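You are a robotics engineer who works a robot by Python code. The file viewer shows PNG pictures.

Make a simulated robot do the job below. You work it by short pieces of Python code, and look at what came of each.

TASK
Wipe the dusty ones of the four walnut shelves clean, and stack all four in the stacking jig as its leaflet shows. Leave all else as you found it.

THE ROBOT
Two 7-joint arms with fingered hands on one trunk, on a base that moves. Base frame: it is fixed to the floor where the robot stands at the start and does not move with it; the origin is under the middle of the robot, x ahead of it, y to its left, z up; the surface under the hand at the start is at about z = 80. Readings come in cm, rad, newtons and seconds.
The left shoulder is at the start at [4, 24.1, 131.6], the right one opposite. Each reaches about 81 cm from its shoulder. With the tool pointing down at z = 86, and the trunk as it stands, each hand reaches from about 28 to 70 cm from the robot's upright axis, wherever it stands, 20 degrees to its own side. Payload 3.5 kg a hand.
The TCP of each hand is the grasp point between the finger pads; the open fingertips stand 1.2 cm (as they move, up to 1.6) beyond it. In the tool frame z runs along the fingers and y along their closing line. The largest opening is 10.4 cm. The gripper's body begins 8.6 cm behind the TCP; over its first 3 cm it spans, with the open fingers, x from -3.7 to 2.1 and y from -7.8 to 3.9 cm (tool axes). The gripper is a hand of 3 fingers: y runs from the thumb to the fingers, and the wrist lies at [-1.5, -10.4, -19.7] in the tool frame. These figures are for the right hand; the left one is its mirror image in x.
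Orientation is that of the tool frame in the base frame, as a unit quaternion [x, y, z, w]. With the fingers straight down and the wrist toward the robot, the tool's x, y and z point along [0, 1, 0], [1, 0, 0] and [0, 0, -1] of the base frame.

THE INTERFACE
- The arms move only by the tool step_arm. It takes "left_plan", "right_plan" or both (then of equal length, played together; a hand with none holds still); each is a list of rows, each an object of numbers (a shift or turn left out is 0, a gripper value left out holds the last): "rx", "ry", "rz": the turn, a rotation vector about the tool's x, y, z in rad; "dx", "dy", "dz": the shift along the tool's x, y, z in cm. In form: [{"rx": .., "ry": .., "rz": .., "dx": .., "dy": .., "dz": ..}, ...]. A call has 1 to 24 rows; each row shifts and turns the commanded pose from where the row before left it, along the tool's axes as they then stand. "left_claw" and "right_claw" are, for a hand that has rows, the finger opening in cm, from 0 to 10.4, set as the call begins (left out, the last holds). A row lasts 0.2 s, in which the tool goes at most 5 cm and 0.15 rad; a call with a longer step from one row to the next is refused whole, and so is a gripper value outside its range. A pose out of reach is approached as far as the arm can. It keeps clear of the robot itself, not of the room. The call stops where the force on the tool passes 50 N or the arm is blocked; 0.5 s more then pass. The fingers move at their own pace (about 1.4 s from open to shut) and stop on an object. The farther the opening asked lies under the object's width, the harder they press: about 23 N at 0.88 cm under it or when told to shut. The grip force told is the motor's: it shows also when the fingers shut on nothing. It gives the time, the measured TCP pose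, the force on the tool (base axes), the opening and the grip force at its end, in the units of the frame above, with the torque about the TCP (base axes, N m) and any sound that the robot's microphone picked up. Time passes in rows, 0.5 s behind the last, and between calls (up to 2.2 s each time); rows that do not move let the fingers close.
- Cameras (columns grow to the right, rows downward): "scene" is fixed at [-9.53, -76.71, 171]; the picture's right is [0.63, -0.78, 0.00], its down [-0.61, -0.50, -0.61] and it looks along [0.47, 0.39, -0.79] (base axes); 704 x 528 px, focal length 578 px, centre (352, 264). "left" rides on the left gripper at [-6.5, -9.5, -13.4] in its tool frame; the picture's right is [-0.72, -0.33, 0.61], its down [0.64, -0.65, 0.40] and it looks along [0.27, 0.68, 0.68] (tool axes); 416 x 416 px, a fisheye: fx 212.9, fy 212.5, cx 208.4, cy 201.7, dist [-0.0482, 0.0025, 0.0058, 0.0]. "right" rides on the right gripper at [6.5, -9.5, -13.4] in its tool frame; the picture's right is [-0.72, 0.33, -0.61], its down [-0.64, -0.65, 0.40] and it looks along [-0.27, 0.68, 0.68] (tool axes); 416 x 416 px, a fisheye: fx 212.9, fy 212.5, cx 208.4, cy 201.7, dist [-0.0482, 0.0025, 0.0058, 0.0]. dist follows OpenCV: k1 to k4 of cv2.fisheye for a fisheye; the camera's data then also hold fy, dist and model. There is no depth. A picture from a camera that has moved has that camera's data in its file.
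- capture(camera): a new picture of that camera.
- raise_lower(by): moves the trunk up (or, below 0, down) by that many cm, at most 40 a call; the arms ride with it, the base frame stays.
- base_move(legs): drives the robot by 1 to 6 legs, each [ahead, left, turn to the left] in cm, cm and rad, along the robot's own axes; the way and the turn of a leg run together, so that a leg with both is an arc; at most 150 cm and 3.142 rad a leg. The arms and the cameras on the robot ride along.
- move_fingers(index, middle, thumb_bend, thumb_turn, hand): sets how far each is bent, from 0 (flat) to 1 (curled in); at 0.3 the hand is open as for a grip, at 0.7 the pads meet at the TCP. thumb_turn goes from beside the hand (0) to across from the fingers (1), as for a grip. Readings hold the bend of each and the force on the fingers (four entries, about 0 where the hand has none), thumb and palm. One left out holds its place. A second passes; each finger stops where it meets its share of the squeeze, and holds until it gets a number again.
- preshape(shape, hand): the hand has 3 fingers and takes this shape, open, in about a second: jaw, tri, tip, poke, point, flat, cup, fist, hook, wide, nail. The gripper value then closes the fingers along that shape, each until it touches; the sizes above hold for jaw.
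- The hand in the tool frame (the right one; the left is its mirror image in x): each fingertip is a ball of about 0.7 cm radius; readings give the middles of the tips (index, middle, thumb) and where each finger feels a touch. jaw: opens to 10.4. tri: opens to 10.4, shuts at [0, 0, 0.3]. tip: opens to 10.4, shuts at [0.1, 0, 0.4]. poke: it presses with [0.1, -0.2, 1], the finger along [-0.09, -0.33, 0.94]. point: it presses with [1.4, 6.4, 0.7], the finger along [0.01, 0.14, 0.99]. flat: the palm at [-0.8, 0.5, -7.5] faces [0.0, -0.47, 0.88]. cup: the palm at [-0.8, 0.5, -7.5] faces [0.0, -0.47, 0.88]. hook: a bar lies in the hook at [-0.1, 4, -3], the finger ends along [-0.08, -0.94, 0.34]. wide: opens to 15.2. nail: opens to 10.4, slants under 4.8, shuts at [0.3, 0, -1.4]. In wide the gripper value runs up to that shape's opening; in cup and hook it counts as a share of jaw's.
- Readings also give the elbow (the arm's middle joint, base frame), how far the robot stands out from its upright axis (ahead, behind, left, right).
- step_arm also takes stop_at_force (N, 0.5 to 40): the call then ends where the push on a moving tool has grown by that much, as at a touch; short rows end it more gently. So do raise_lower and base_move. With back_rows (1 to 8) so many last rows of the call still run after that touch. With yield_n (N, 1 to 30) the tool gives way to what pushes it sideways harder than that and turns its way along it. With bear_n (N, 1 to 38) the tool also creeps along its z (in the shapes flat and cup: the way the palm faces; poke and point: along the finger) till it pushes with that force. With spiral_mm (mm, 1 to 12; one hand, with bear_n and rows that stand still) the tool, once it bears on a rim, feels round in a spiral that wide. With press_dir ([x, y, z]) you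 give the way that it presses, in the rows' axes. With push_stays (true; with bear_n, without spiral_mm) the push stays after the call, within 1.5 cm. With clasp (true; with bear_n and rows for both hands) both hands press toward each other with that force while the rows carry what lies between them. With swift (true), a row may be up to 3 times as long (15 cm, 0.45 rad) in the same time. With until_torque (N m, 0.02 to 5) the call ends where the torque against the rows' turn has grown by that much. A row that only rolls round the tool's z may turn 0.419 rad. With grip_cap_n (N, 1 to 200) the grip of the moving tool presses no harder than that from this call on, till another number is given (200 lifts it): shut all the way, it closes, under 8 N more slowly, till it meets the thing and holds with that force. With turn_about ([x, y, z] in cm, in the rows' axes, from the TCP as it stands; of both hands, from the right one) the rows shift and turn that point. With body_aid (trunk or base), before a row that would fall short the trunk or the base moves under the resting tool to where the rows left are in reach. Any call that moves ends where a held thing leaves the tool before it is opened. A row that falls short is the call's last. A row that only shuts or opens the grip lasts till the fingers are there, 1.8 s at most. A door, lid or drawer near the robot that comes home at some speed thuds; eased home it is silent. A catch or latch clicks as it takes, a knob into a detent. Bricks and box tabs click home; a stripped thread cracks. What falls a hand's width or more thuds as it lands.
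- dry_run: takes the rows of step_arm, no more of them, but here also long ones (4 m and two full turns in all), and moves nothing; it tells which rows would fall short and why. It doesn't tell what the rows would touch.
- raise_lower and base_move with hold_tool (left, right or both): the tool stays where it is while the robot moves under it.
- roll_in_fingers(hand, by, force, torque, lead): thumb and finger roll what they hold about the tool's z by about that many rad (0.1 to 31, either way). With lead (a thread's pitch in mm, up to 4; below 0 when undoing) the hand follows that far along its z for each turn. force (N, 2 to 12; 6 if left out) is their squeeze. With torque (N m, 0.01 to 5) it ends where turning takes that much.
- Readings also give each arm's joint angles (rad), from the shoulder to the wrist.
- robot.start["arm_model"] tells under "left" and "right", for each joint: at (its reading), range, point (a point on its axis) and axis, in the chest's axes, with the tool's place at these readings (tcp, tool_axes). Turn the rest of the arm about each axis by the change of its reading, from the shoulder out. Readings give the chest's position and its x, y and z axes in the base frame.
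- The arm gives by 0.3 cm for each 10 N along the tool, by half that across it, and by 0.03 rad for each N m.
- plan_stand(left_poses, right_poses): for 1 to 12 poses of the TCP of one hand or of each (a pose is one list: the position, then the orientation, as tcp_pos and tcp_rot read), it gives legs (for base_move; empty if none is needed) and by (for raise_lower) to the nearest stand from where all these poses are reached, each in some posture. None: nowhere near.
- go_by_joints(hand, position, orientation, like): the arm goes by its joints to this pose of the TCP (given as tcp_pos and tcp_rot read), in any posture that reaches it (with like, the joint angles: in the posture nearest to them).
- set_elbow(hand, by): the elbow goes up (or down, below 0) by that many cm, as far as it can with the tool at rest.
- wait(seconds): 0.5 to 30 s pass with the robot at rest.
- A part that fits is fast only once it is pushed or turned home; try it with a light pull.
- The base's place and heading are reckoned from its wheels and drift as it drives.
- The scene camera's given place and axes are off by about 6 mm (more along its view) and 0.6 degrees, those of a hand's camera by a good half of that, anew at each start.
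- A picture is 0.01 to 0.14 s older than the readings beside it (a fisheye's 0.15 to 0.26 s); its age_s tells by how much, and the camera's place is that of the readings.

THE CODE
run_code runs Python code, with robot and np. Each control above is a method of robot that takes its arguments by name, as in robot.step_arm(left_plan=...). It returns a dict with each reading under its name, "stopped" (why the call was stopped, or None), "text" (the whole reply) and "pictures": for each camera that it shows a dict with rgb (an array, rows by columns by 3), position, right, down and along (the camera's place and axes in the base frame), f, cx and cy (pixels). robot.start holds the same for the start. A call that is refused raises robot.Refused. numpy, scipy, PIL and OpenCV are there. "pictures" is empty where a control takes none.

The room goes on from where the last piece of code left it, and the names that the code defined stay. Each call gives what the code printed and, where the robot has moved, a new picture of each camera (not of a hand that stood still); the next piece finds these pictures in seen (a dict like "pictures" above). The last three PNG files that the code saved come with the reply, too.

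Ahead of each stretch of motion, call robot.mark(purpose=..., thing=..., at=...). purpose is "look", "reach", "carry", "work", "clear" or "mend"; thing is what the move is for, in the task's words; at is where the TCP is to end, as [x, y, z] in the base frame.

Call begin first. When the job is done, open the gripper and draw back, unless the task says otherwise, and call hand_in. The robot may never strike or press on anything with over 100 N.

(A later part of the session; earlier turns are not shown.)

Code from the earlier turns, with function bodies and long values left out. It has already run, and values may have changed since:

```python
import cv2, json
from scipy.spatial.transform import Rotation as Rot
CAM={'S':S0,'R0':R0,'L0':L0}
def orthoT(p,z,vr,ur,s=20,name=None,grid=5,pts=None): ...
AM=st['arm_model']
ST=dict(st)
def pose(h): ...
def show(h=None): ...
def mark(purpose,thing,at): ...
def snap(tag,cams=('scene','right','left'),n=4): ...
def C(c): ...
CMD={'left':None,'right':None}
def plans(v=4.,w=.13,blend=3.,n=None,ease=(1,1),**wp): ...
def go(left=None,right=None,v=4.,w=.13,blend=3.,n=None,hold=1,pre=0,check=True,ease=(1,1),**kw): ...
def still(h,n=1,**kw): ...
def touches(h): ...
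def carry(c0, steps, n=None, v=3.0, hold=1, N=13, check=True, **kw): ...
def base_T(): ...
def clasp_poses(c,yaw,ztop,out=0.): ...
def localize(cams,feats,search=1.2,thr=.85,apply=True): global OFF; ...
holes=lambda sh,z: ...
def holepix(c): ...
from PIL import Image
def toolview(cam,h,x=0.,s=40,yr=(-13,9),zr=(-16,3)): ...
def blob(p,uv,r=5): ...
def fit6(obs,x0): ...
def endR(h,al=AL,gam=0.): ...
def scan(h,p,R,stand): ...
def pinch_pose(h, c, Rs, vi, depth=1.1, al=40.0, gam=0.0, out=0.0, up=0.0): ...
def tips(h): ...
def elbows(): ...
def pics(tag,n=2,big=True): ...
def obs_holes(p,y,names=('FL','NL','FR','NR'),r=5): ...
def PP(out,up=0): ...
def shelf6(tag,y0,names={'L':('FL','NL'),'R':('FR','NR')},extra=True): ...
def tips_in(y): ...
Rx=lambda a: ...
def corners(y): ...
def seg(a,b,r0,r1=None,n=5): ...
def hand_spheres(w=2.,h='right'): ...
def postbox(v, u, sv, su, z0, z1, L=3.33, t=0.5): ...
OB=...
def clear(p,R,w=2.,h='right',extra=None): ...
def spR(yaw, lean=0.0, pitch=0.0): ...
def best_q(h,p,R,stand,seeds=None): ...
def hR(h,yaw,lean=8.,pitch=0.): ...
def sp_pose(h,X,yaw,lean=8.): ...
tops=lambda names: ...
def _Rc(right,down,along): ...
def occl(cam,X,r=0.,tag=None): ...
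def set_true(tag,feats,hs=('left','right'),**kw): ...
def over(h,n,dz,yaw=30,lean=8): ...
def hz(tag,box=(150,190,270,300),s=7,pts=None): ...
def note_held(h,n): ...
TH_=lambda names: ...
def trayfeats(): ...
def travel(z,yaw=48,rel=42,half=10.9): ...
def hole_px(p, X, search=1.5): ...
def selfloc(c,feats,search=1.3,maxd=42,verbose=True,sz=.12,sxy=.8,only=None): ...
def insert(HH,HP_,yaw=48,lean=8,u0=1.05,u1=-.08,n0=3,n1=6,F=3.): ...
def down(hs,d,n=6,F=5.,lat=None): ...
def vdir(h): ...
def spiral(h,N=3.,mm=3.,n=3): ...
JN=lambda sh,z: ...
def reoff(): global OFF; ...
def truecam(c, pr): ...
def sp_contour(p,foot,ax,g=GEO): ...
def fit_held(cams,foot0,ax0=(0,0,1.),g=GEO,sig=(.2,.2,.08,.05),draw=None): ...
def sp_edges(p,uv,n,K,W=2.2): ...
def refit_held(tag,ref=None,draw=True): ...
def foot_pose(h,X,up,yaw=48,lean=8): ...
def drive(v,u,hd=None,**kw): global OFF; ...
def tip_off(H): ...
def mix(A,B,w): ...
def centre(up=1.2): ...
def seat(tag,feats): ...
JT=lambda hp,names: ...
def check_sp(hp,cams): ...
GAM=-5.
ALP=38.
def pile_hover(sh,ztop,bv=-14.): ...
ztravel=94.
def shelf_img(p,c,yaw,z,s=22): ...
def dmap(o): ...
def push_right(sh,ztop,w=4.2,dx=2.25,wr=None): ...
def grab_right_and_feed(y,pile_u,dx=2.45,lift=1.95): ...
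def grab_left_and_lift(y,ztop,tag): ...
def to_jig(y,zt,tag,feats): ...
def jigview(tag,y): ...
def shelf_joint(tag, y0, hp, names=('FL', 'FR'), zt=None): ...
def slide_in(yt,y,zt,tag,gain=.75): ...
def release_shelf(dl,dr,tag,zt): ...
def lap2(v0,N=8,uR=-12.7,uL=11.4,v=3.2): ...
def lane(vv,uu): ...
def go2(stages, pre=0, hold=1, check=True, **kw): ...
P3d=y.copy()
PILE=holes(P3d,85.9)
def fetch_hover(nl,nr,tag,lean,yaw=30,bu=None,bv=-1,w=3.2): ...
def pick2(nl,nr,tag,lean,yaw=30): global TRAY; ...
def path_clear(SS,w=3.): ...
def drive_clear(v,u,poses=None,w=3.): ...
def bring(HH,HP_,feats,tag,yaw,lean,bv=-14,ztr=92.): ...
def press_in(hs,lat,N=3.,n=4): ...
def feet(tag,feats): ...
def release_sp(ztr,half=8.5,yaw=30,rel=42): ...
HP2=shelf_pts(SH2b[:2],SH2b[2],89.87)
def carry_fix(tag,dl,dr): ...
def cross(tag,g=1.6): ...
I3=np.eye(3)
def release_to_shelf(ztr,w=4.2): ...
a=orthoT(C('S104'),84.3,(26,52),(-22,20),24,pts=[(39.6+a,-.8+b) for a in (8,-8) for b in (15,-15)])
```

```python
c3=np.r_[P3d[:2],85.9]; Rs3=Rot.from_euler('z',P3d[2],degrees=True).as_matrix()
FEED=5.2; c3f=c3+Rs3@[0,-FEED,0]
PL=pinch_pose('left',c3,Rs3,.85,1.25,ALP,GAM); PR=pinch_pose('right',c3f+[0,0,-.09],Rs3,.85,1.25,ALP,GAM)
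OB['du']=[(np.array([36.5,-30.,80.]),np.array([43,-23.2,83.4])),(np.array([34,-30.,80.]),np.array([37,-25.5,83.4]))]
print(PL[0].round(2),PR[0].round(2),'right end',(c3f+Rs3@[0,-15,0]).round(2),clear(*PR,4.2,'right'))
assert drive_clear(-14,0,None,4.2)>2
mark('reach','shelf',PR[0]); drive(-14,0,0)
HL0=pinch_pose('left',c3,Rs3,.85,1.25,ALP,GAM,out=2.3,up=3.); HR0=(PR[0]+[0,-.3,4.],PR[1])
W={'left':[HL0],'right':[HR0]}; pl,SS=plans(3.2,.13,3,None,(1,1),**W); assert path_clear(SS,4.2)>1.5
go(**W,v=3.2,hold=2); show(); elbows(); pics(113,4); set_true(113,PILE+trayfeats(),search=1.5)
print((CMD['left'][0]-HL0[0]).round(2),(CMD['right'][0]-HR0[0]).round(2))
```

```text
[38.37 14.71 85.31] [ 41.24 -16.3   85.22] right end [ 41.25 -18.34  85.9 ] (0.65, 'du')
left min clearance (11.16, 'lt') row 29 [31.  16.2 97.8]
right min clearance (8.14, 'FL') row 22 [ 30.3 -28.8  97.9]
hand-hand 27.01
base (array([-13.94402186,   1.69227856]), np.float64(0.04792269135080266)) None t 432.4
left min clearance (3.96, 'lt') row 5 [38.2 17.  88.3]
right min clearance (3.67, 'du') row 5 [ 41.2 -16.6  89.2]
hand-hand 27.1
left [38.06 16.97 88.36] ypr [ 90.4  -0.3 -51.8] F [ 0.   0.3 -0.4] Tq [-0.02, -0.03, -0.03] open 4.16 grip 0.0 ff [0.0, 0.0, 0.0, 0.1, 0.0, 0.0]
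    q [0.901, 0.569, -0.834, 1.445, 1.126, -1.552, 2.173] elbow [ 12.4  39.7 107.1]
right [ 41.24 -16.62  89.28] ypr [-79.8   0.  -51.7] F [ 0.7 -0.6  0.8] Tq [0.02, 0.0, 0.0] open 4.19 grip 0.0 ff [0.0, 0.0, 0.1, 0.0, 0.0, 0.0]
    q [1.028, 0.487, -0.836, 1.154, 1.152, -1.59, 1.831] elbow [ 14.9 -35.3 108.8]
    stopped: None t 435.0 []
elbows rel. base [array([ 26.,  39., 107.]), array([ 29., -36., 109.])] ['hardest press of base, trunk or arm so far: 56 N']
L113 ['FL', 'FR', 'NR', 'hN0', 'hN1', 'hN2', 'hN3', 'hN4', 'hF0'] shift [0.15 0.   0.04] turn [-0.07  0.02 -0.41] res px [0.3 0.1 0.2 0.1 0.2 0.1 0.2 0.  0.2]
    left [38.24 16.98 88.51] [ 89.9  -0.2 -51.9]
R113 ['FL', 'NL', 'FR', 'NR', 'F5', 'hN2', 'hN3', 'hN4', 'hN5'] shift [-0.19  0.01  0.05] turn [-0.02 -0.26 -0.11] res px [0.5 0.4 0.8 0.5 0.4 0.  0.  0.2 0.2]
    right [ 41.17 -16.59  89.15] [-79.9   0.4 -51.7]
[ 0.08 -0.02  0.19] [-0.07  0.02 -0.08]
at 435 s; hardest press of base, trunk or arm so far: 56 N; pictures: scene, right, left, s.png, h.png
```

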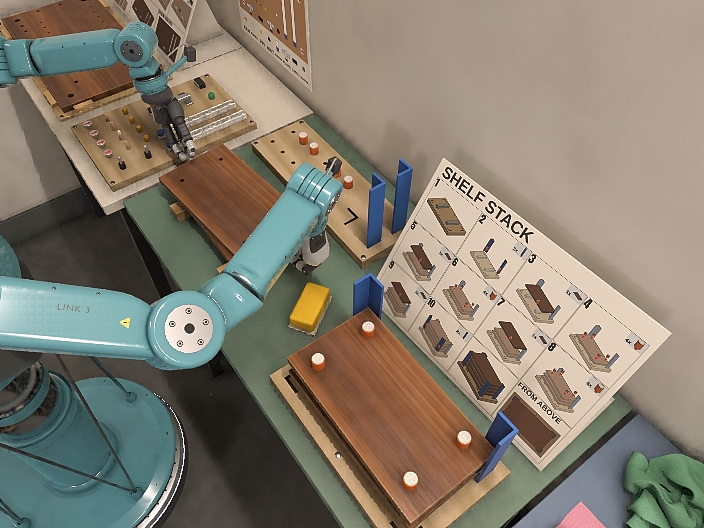

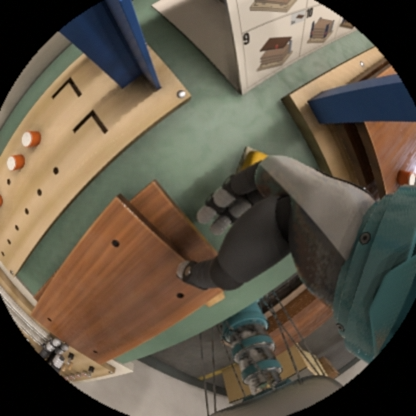

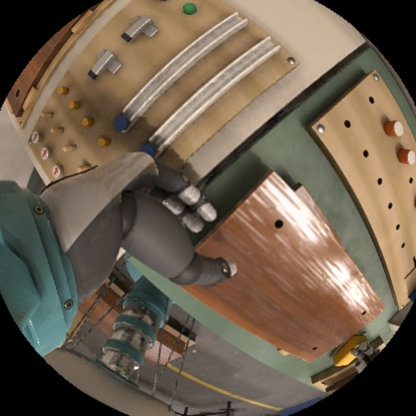

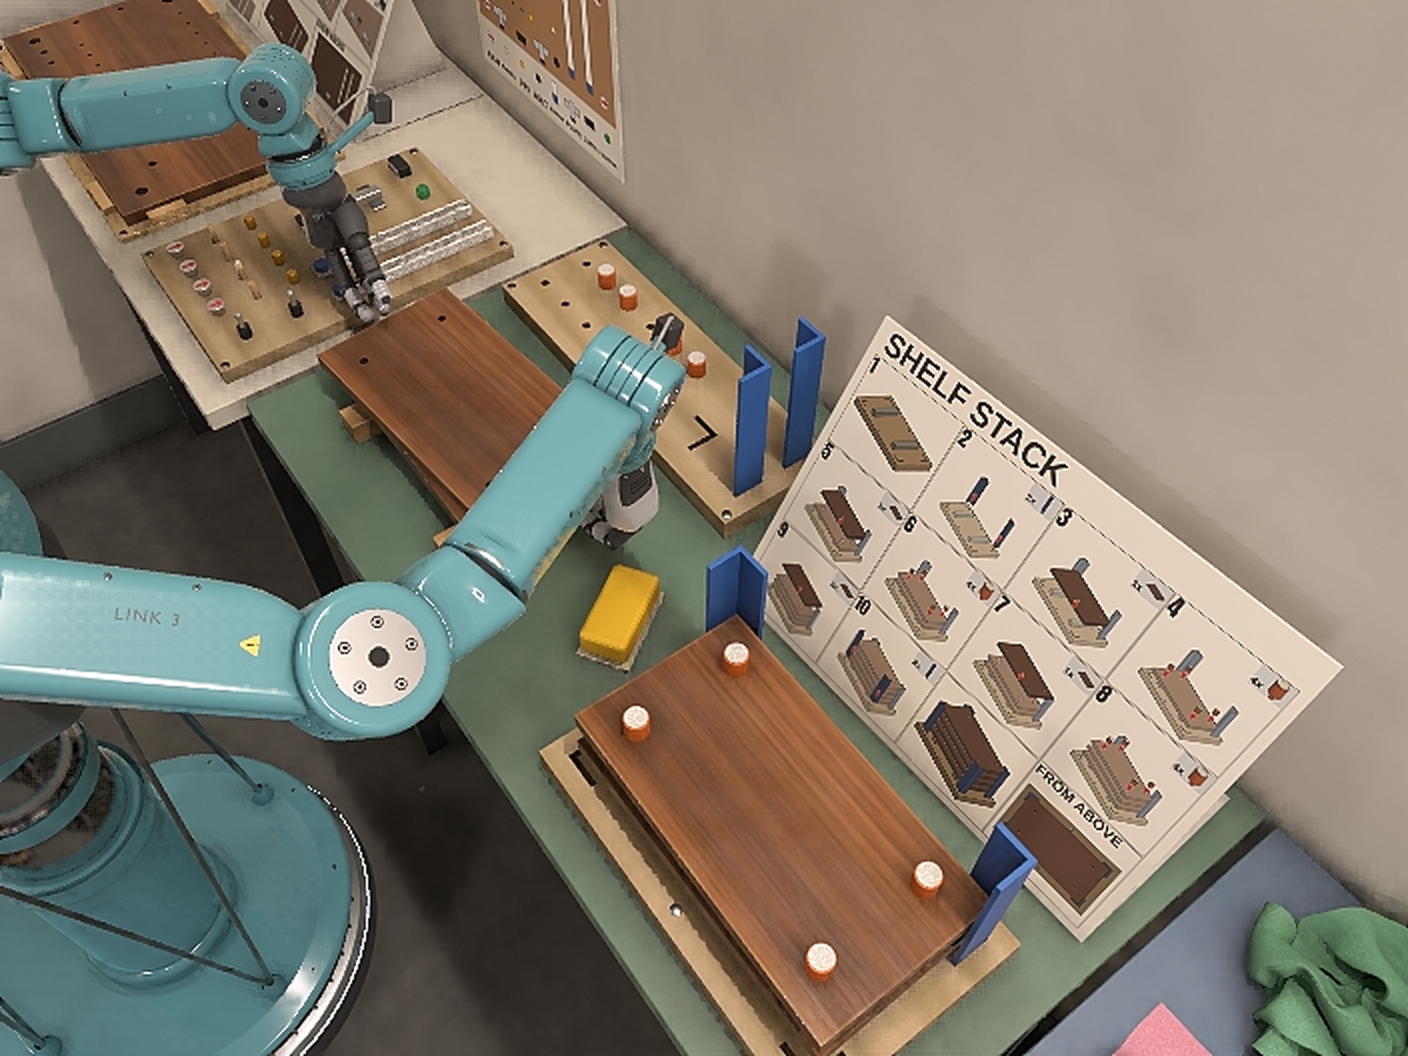

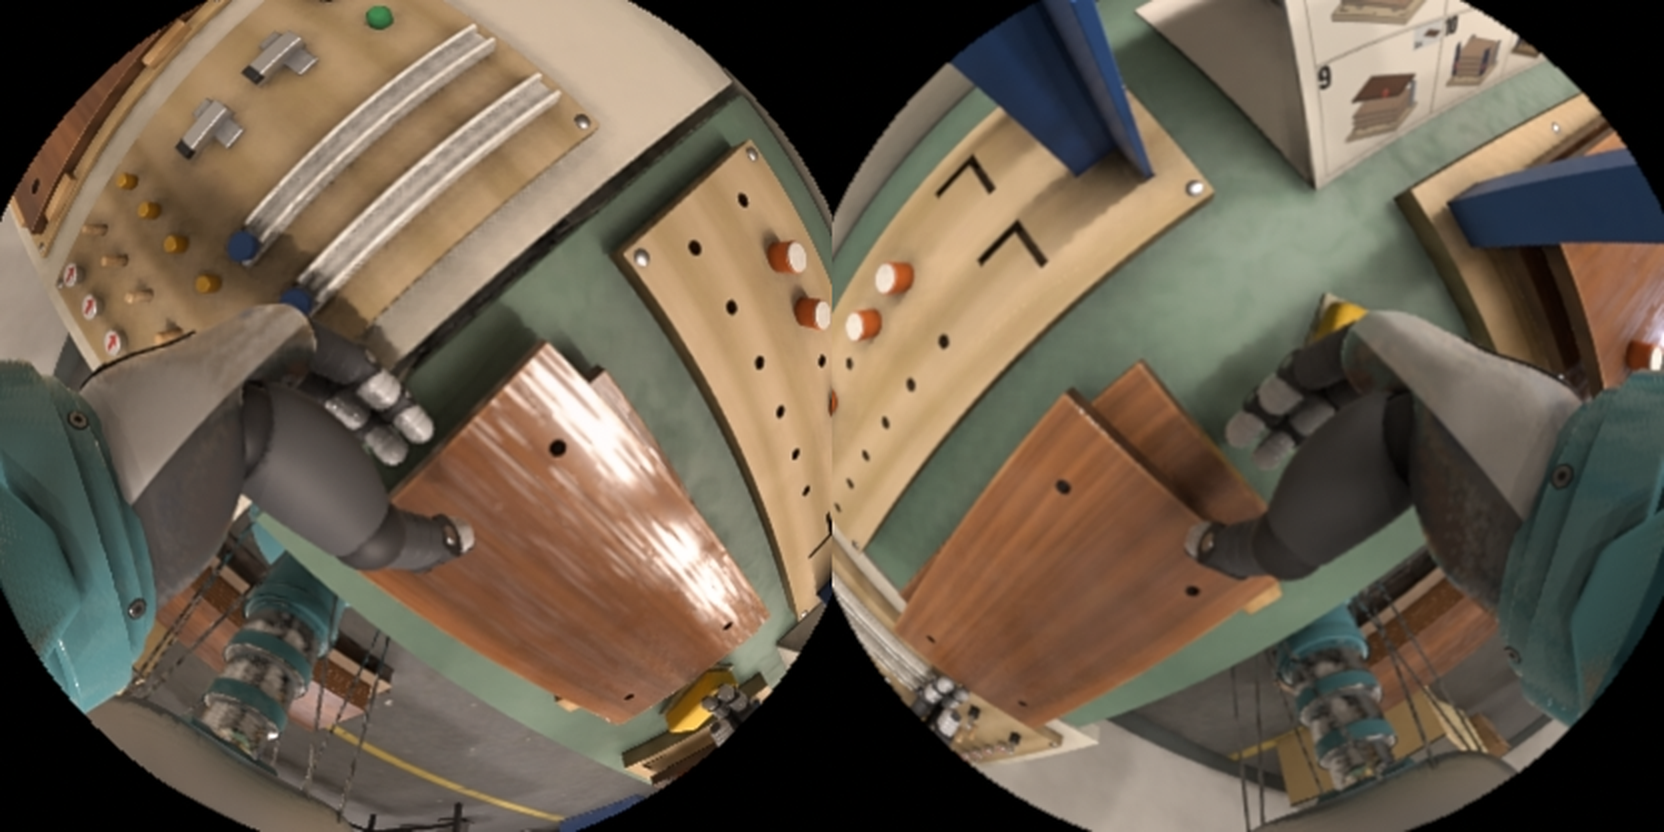

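```python
L1=pinch_pose('left',c3,Rs3,.85,1.25,ALP,GAM,out=1.7,up=.1)
mark('reach','shelf',PL[0])
go(left=[L1+(.9,),PL],right=[(PR[0]+[0,-.25,1.],PR[1],.5),(PR[0]+[0,-.05,0],PR[1])],n=8,hold=0,check=False)
still('left',2,left_claw=0,grip_cap_n=200); show(); snap(114,n=4)
NM={'L':('FL','FR','NR'),'R':('FR','FL','NL')}
y=shelf6(114,np.r_[c3,0,0,P3d[2]],NM); tips_in(y); corners(y)
```

```text
left [38.1  14.66 85.18] ypr [ 90.6   0.2 -52.9] F [0.5 1.  0.2] Tq [-0.48, 0.19, 0.02] open 1.69 grip 23.2 ff [16.2, 7.8, 0.1, 0.0, 22.4, 0.0]
    q [0.867, 0.501, -0.853, 1.368, 1.082, -1.482, 2.164] elbow [ 12.1  37.7 105.8]
right [ 41.3  -16.3   85.21] ypr [-79.9  -0.3 -52.2] F [ 0.8 -0.4  0.3] Tq [0.03, -0.01, 0.0] open 4.3 grip 0.1 ff [0.1, 0.0, 0.0, 0.0, 0.0, 0.1]
    q [0.995, 0.44, -0.846, 1.04, 1.126, -1.511, 1.763] elbow [ 14.7 -33.9 107.5]
    stopped: None t 439.0 ['left_touch: [[-0.75, 1.88, -1.37], [1.12, 0.88, 0.15], [0.0, -1.42, 0.53]]']
[39.3   1.96 85.89  0.21 -0.13  5.74] [-0.  -0.1  0.3 -0.1 -0.   0.   0.2  0.   0.2  0.3 -0.1 -0. ]
left [[0.79, 13.3, -2.09], [-0.97, 13.28, -2.08], [-0.05, 11.48, 0.56]]
right [[0.83, -19.71, -3.1], [-0.93, -19.87, -3.16], [-0.03, -16.41, 1.51]]
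  NL [29.85 16.09 84.33]  FL [45.77 17.69 84.36]  NR [ 32.85 -13.76  84.22]  FR [ 48.77 -12.16  84.25]
at 439 s; hardest press of base, trunk or arm so far: 56 N; pictures: scene, right, left
```

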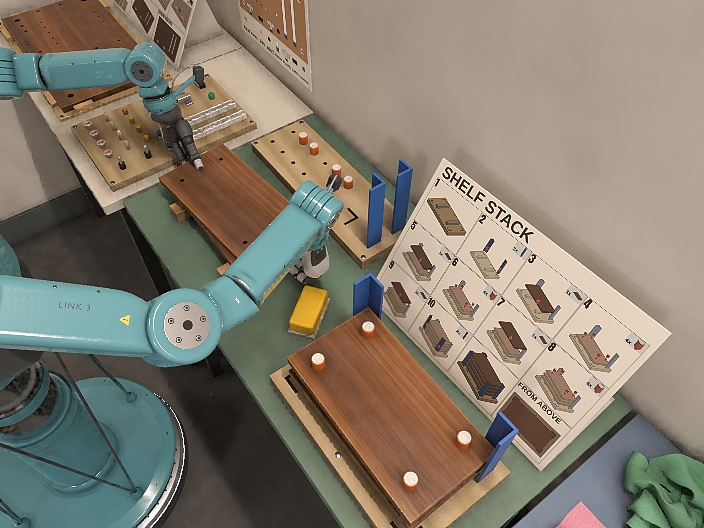

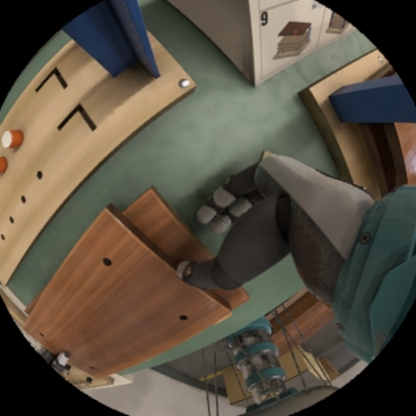

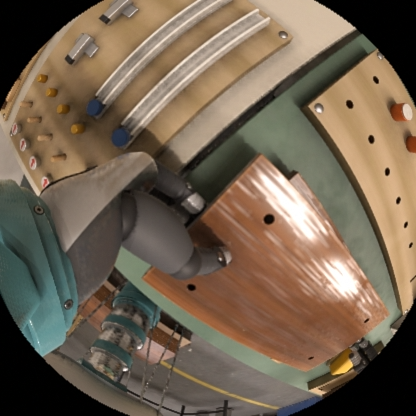

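```python
print([k for k in CAM if k[0]=='S'][:8])
def duster_pose(k,z=83.3):
    s=20; o=orthoT(C(k),z,(28,50),(-36,-14),s,grid=0).astype(float); m=((o[...,0]>170)&(o[...,1]>120)&(o[...,2]<70)).astype(np.uint8)
    cs=max(cv2.findContours(m,cv2.RETR_EXTERNAL,cv2.CHAIN_APPROX_NONE)[0],key=cv2.contourArea); (cx,cy),(w,h),a=cv2.minAreaRect(cs)
    if w<h: w,h,a=h,w,a+90
    return np.round([50-cy/s,-14-cx/s,w/s,h/s,a%180],2)
ims=[]
for k in ([k for k in CAM if k[0]=='S'][0],'S105','S113','S114'):
    print(k,duster_pose(k)); ims.append(orthoT(C(k),83.3,(28,50),(-36,-14),18))
Image.fromarray(np.hstack(ims)).save('d.png')
S=hand_spheres(4.3,'right'); p,R=pose('right'); X=S[:,:3]@R.T+p; print(np.c_[X,S[:,3]][:12].round(1))
```

```text
['S', 'S1', 'S3', 'S4', 'S5', 'S6', 'S7', 'S9']
S [ 38.52 -24.43   8.62   2.89  51.65]
S105 [ 38.83 -26.73   8.62   4.56  57.07]
S113 [ 38.83 -26.74   8.52   4.53  56.84]
S114 [ 38.25 -27.16   8.48   4.54  53.5 ]
[[ 43.8 -23.7  87.1   1.2]
 [ 43.6 -23.   86.3   1.1]
 [ 43.4 -22.4  85.4   1.1]
 [ 43.2 -21.7  84.6   1. ]
 [ 43.  -21.   83.7   1. ]
 [ 43.  -21.   83.7   1. ]
 [ 42.7 -20.   83.2   0.9]
 [ 42.4 -18.9  82.6   0.8]
 [ 42.4 -18.9  82.6   0.8]
 [ 42.3 -18.3  82.7   0.8]
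 [ 42.1 -17.6  82.7   0.8]
 [ 41.2 -24.2  87.2   1.2]]
at 439 s; hardest press of base, trunk or arm so far: 56 N; pictures: d.png
```

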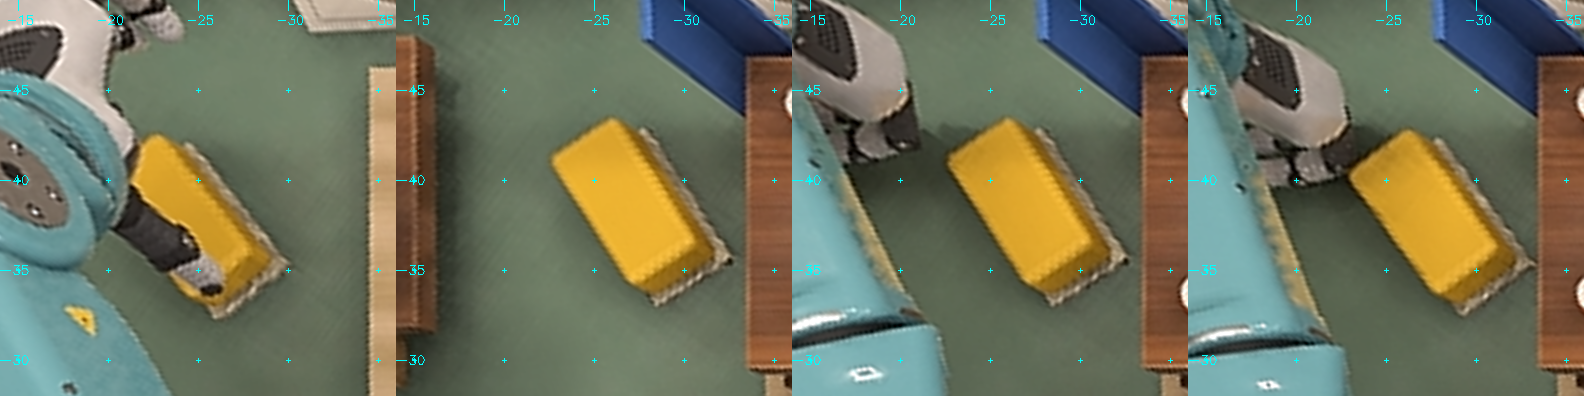

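```python
OB['du']=[(np.array([38.5,-30.,80.]),np.array([42.,-23.,83.5])),(np.array([34,-30.,80.]),np.array([38.5,-24.3,83.5]))]
CMD['left']=CMD['right']=None
p,R=pose('left'); Rs=Rot.from_euler('z',y[5],degrees=True).as_matrix(); d=Rs@[0,-5.3,0]; lift=1.95
mark('work','shelf',p+d+[0,0,lift])
go(left=[(p+[0,0,lift],Rx(2)@R,.5),(p+d+[0,0,lift],Rx(2)@R)],n=8,hold=2,check=False); show(); pics(115,4)
y=shelf6(115,np.r_[y[:3]+d+[0,0,.9],3.9,0,y[5]],NM); tips_in(y); corners(y)
```

```text
left [38.58  9.5  87.09] ypr [ 90.6   0.3 -50.2] F [-0.2  1.1 -0.6] Tq [-0.41, 0.12, 0.04] open 1.6 grip 23.4 ff [15.3, 8.1, 0.0, 0.0, 22.2, 0.1]
    q [0.949, 0.38, -0.92, 1.353, 1.028, -1.543, 2.292] elbow [ 14.4  34.3 106. ]
right [ 41.3  -16.3   85.21] ypr [-79.9  -0.3 -52.2] F [ 0.2 -0.4 -0.6] Tq [0.02, 0.0, -0.04] open 4.3 grip 0.0 ff [0.0, 0.0, 0.0, 0.0, 0.0, 0.0]
    q [0.995, 0.44, -0.846, 1.04, 1.126, -1.511, 1.763] elbow [ 14.7 -33.9 107.5]
    stopped: None t 441.2 ['left_touch: [[-0.84, 1.91, -1.37], [1.1, 0.88, 0.17], [-0.04, -1.35, 0.49]]']
[39.59 -3.43 86.86  4.09 -0.39  4.61] [ 0.3 -0.4  0.7 -0.8  0.6 -0.3  0.7  0.7  0.3  0.3  0.2  0.2]
left [[0.7, 13.44, -1.95], [-1.06, 13.33, -1.95], [-0.07, 11.78, 0.59]]
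right [[1.34, -14.54, -3.13], [-0.41, -14.74, -3.16], [0.44, -10.96, 1.25]]
  NL [30.41 10.95 86.28]  FL [46.36 12.24 86.39]  NR [ 32.83 -18.87  84.14]  FR [ 48.78 -17.59  84.25]
at 441 s; hardest press of base, trunk or arm so far: 56 N; pictures: scene, left, s.png, h.png
```

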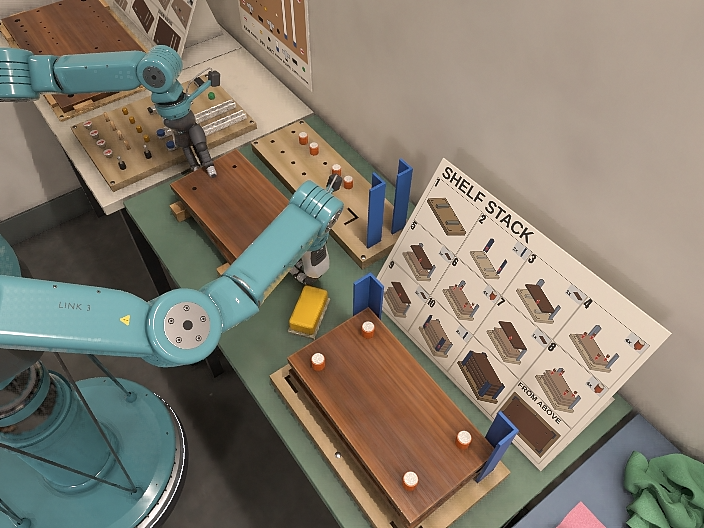

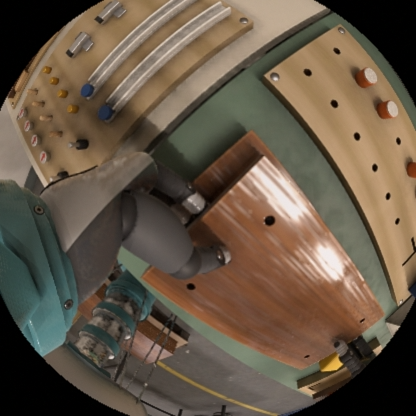

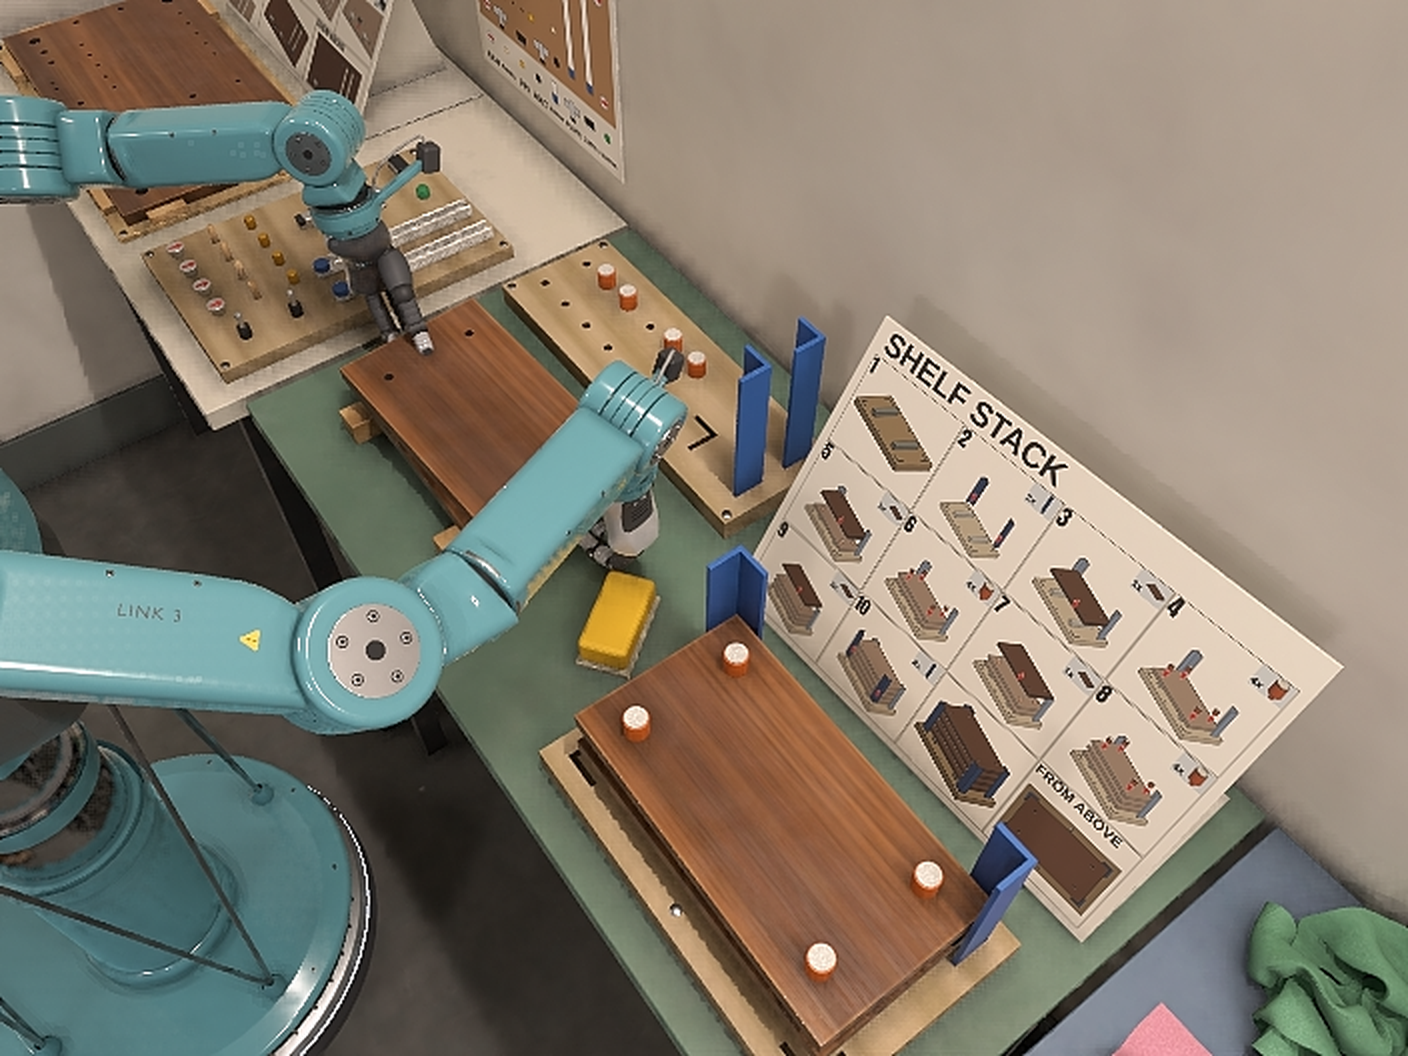

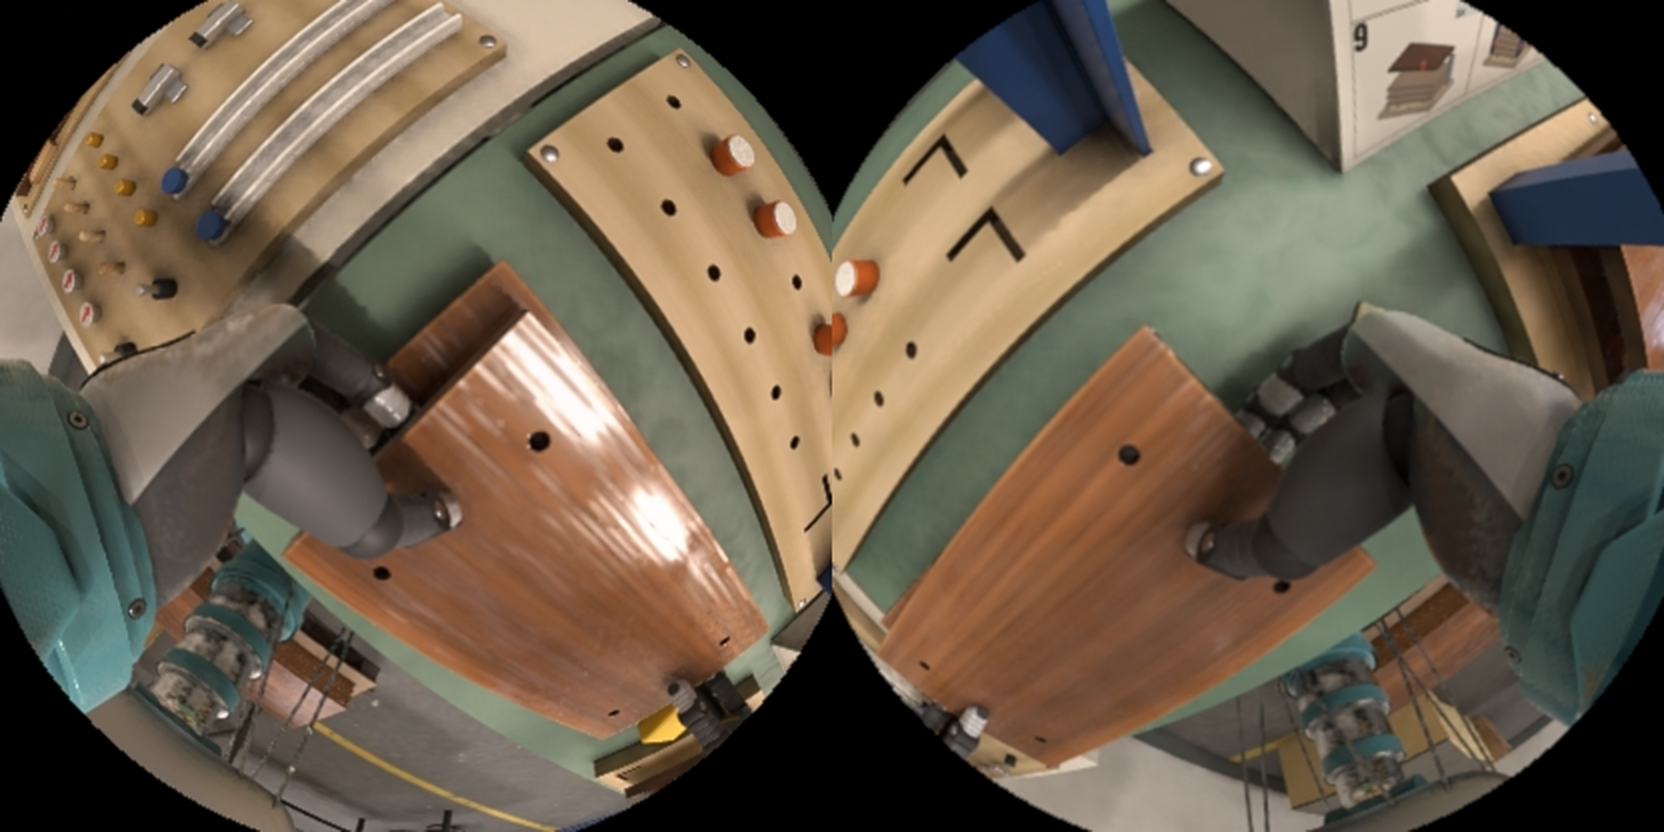

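```python
def lift_shelf(y,ztop,tag,n=9):
    b,_=base_T(); Rf=Rot.from_euler('xyz',y[3:],degrees=True).as_matrix().T
    d=np.array([30.7,b[1],ztop])-y[:3]
    mark('carry','shelf',pose('right')[0]+d)
    r=carry(y[:3],[(np.array([0,0,1.8]),Rf,1.2),(d,Rf)],n=n,hold=2,N=0); show(); elbows(); pics(tag,4)
    y=shelf6(tag,np.r_[y[:3]+d,0,0,0],NM); tips_in(y); corners(y); return y
still('right',2,right_claw=0,grip_cap_n=200); show(); snap(116,n=4)
y=shelf6(116,y,NM); tips_in(y)
assert ST['right_finger_force']>15 and 1.2<ST['right_opening']<2.0
y=lift_shelf(y,97.,117)
```

```text
left [38.64  9.44 87.05] ypr [ 90.8   0.2 -50.2] F [ 0.6  0.4 -1.9] Tq [-0.45, 0.06, 0.04] open 1.54 grip 22.8 ff [15.9, 10.3, 0.0, 0.0, 22.8, 0.0]
    q [0.948, 0.38, -0.92, 1.353, 1.026, -1.541, 2.293] elbow [ 14.4  34.2 106.3]
right [ 41.26 -16.3   85.45] ypr [-79.6  -0.3 -53. ] F [0.7 0.7 1.4] Tq [0.51, -0.05, 0.0] open 2.04 grip 23.3 ff [14.7, 8.2, 0.1, 0.0, 23.2, 0.0]
    q [0.993, 0.44, -0.84, 1.035, 1.136, -1.51, 1.752] elbow [ 14.7 -33.9 107.5]
    stopped: None t 443.0 ['left_touch: [[-0.77, 1.87, -1.3], [1.16, 0.9, 0.21], [-0.06, -1.3, 0.54]]', 'right_touch: [[0.56, 2.11, -0.95], [-1.16, 1.32, 0.14], [0.06, -1.2, 0.51]]']
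[39.63 -3.36 86.74  4.26 -0.85  4.55] [-0.3 -0.1  0.3  0.1 -0.3  0.2  0.2 -0.3 -0.3  0.2 -0.  -0.1]
left [[0.78, 13.28, -1.96], [-1.15, 13.33, -1.89], [-0.06, 11.66, 0.64]]
right [[1.14, -13.85, -1.8], [-0.33, -13.99, -1.74], [0.49, -11.84, 0.65]]
Traceback (most recent call last):
  File "code197", line 9, in <module>
    assert ST['right_finger_force']>15 and 1.2<ST['right_opening']<2.0
           ^^^^^^^^^^^^^^^^^^^^^^^^^^^^^^^^^^^^^^^^^^^^^^^^^^^^^^^^^^^
AssertionError
at 443 s; hardest press of base, trunk or arm so far: 56 N; pictures: scene, right
```

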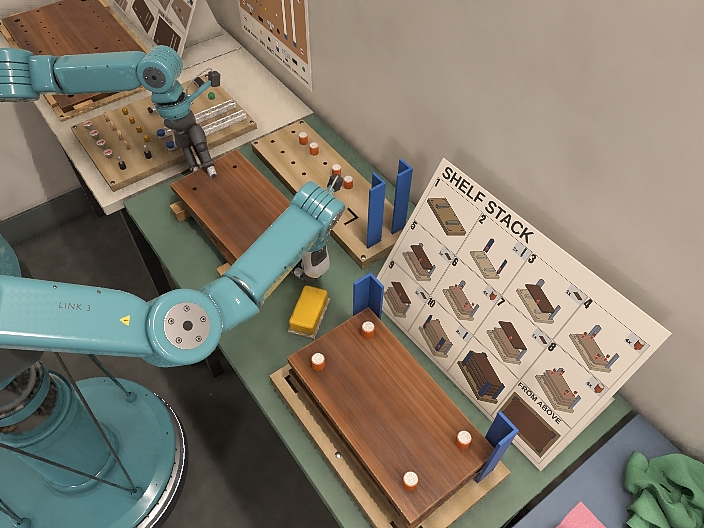

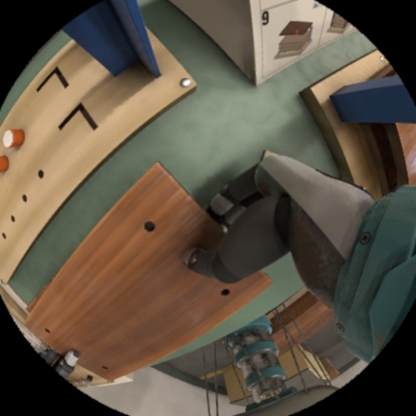

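```python
y[4]=-.5
y=lift_shelf(y,97.,117)
```

```text
left [30.81 13.66 96.4 ] ypr [ 85.8   0.3 -54.3] F [-0.4  1.9 -2.2] Tq [-0.47, 0.12, -0.06] open 1.55 grip 23.1 ff [15.4, 11.3, 0.0, 0.1, 23.2, 0.0]
    q [0.874, 0.654, -0.754, 1.866, 1.246, -1.731, 2.407] elbow [ 10.9  42.1 107.4]
right [ 31.34 -12.08  96.37] ypr [-84.1  -1.2 -48.6] F [-0.  -2.  -1.9] Tq [0.54, -0.15, -0.02] open 2.04 grip 23.1 ff [16.1, 10.4, 0.0, 0.1, 23.3, 0.0]
    q [0.983, 0.648, -0.864, 1.829, 1.246, -1.775, 2.417] elbow [ 12.8 -39.3 109.2]
    stopped: None t 445.4 ['left_touch: [[-0.63, 1.9, -1.32], [1.08, 0.92, 0.2], [0.11, -1.27, 0.46]]', 'right_touch: [[0.55, 2.12, -0.9], [-1.24, 1.36, 0.21], [-0.16, -1.25, 0.5]]']
elbows rel. base [array([ 25.,  41., 107.]), array([ 27., -40., 109.])] ['hardest press of base, trunk or arm so far: 56 N']
[30.62  0.78 96.79 -0.22 -3.1  -0.18] [ 0.4 -0.2 -0.1 -0.2  0.2 -0.1 -0.   0.3  0.3  0.2  0.4  0.1]
left [[0.69, 13.42, -1.7], [-1.01, 13.37, -1.62], [0.03, 11.73, 0.89]]
right [[1.2, -13.65, -1.96], [-0.6, -13.75, -1.84], [0.46, -11.69, 0.62]]
  NL [22.77 15.8  94.7 ]  FL [38.75 15.75 95.57]  NR [ 22.67 -14.2   94.82]  FR [ 38.65 -14.25  95.68]
at 445 s; hardest press of base, trunk or arm so far: 56 N; pictures: scene, right, left, s.png, h.png
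```

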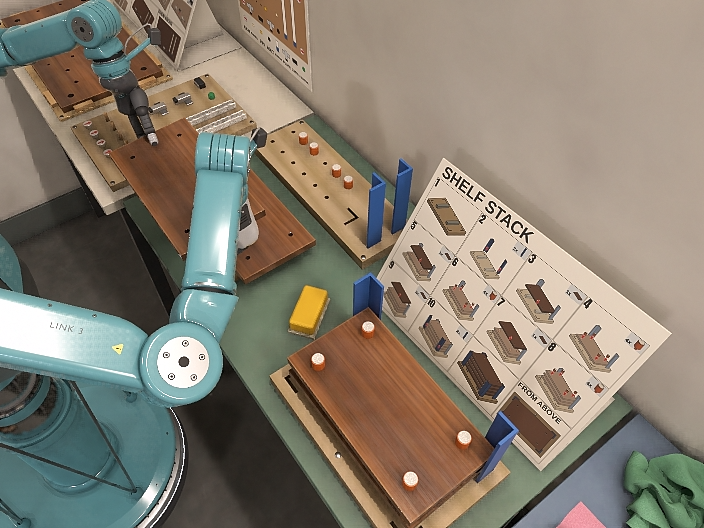

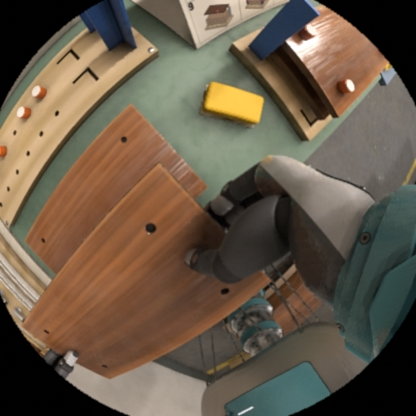

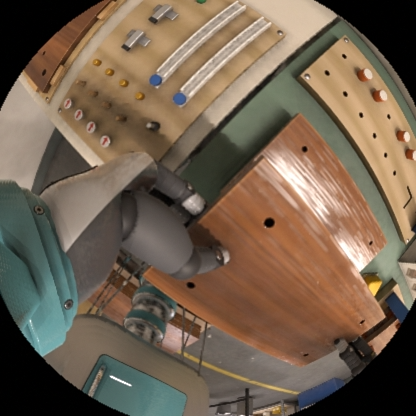

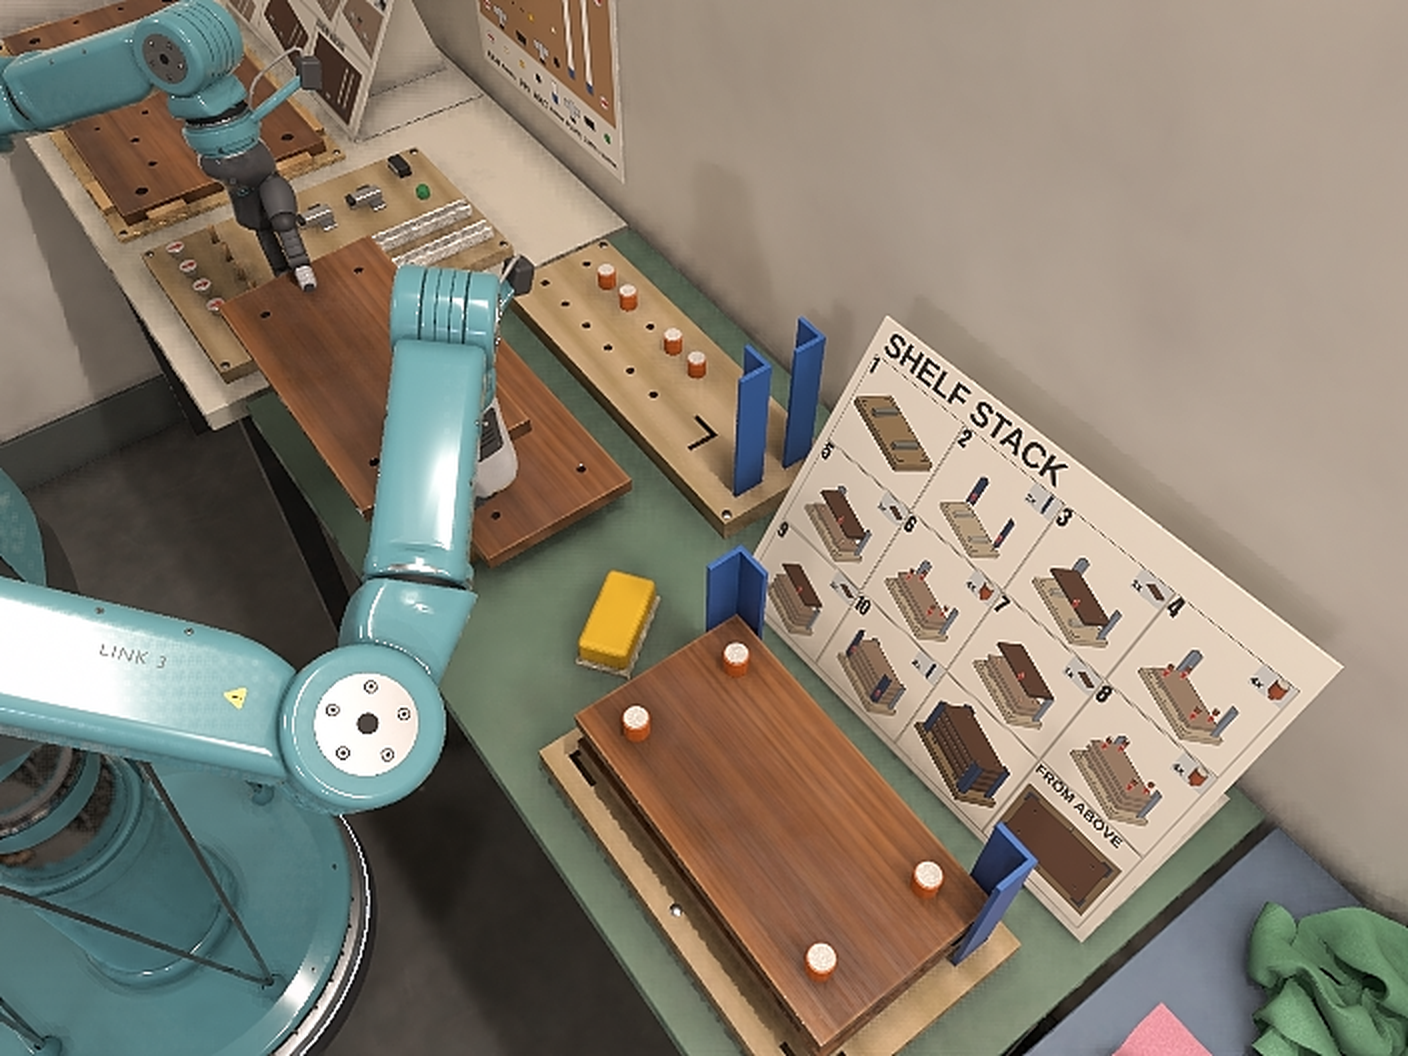

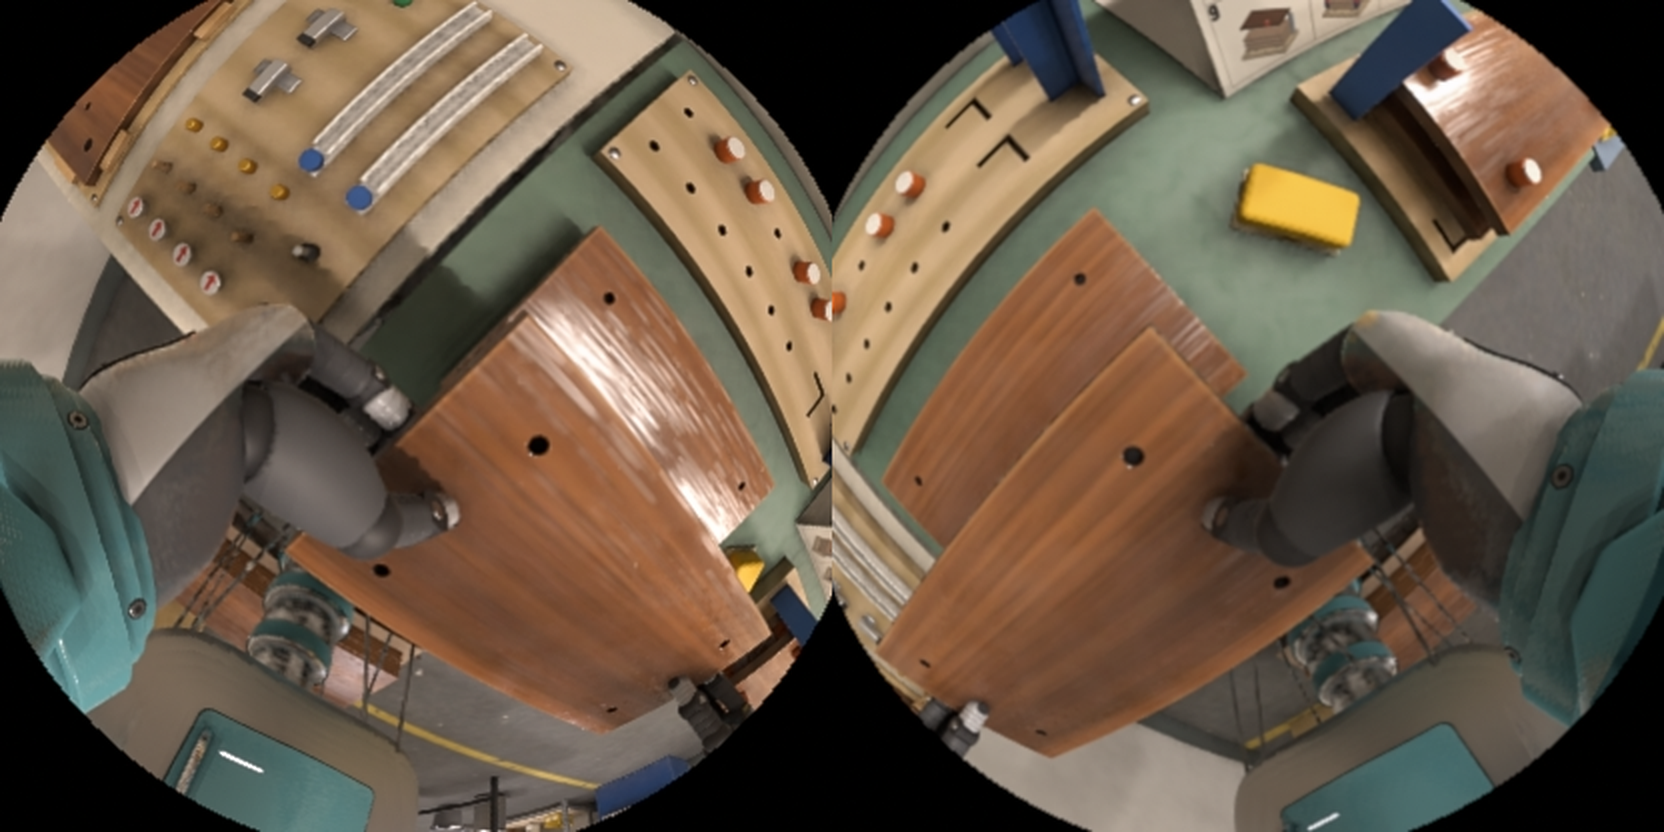

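```python
for h in ('left','right'):
    p,R=pose(h); S=hand_spheres(1.8,h); print(h,'lowest',((S[:,:3]@R.T+p)[:,2]-S[:,3]).min().round(2))
ZT3=93.75; y[4]*=.75
y=to_jig(y,ZT3,118,None)
yt=shelf_joint(118,y,HP2)
```

```text
left lowest 93.84
right lowest 94.01
base (array([-13.60345693, -52.76961894]), np.float64(0.27710580940313373)) None t 448.8
left [ 32.04 -38.41  95.  ] ypr [ 86.2   2.6 -54.6] F [ 0.2  2.4 -2.6] Tq [-0.5, 0.11, -0.03] open 1.59 grip 23.0 ff [15.9, 12.4, 0.0, 0.1, 24.9, 0.0]
    q [0.881, 0.632, -0.766, 1.772, 1.251, -1.728, 2.353] elbow [ 11.3 -11.3 107.3]
right [ 32.68 -64.41  94.9 ] ypr [-83.6  -3.4 -49.7] F [ 0.2 -1.9 -2.5] Tq [0.6, -0.12, -0.01] open 1.96 grip 23.4 ff [15.9, 11.7, 0.1, 0.0, 24.2, 0.0]
    q [0.981, 0.611, -0.874, 1.728, 1.25, -1.758, 2.36] elbow [ 13.4 -91.4 108.9]
    stopped: None t 450.7 ['left_touch: [[-0.65, 1.89, -1.27], [1.13, 0.86, 0.13], [0.08, -1.3, 0.56]]', 'right_touch: [[0.57, 2.1, -0.93], [-1.1, 1.27, 0.16], [-0.03, -1.21, 0.62]]']
elbows rel. base [array([ 25.,  41., 107.]), array([ 27., -40., 109.])] ['hardest press of base, trunk or arm so far: 56 N']
[ 32.01 -51.33  95.54   0.73   1.57   0.33] [-0.2 -0.2  0.2  0.3 -0.2  0.1  0.2 -0.4 -0.2  0.3  0.  -0. ]
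left [[0.7, 13.43, -1.95], [-0.98, 13.4, -1.91], [0.08, 11.83, 0.56]]
right [[1.15, -13.88, -2.01], [-0.49, -14.03, -1.94], [0.53, -11.98, 0.57]]
  NL [ 23.89 -36.35  94.35]  FL [ 39.88 -36.26  93.91]  NR [ 24.05 -66.35  93.97]  FR [ 40.05 -66.26  93.53]
L FL [ 0.36 -0.77] 0.44
R FR [0.08 0.6 ] 0.86
['SFL', 'SNL', 'SFR', 'SNR', 'LFL', 'LNL', 'LFR', 'LNR', 'RFL', 'RNL', 'RFR', 'RNR'] 
true [ 31.99 -51.86  95.39   0.53   2.02   0.2 ] odo [0.01 0.5  0.17] hands [-0.01 -0.07  0.03  0.01  0.07  0.14] res 1.2
  NL [ 23.89 -36.87  94.21]  FL [ 39.88 -36.82  93.65]  NR [ 23.98 -66.87  93.93]  FR [ 39.97 -66.81  93.37]
at 451 s; hardest press of base, trunk or arm so far: 56 N; pictures: scene, right, left, s.png, h.png
```

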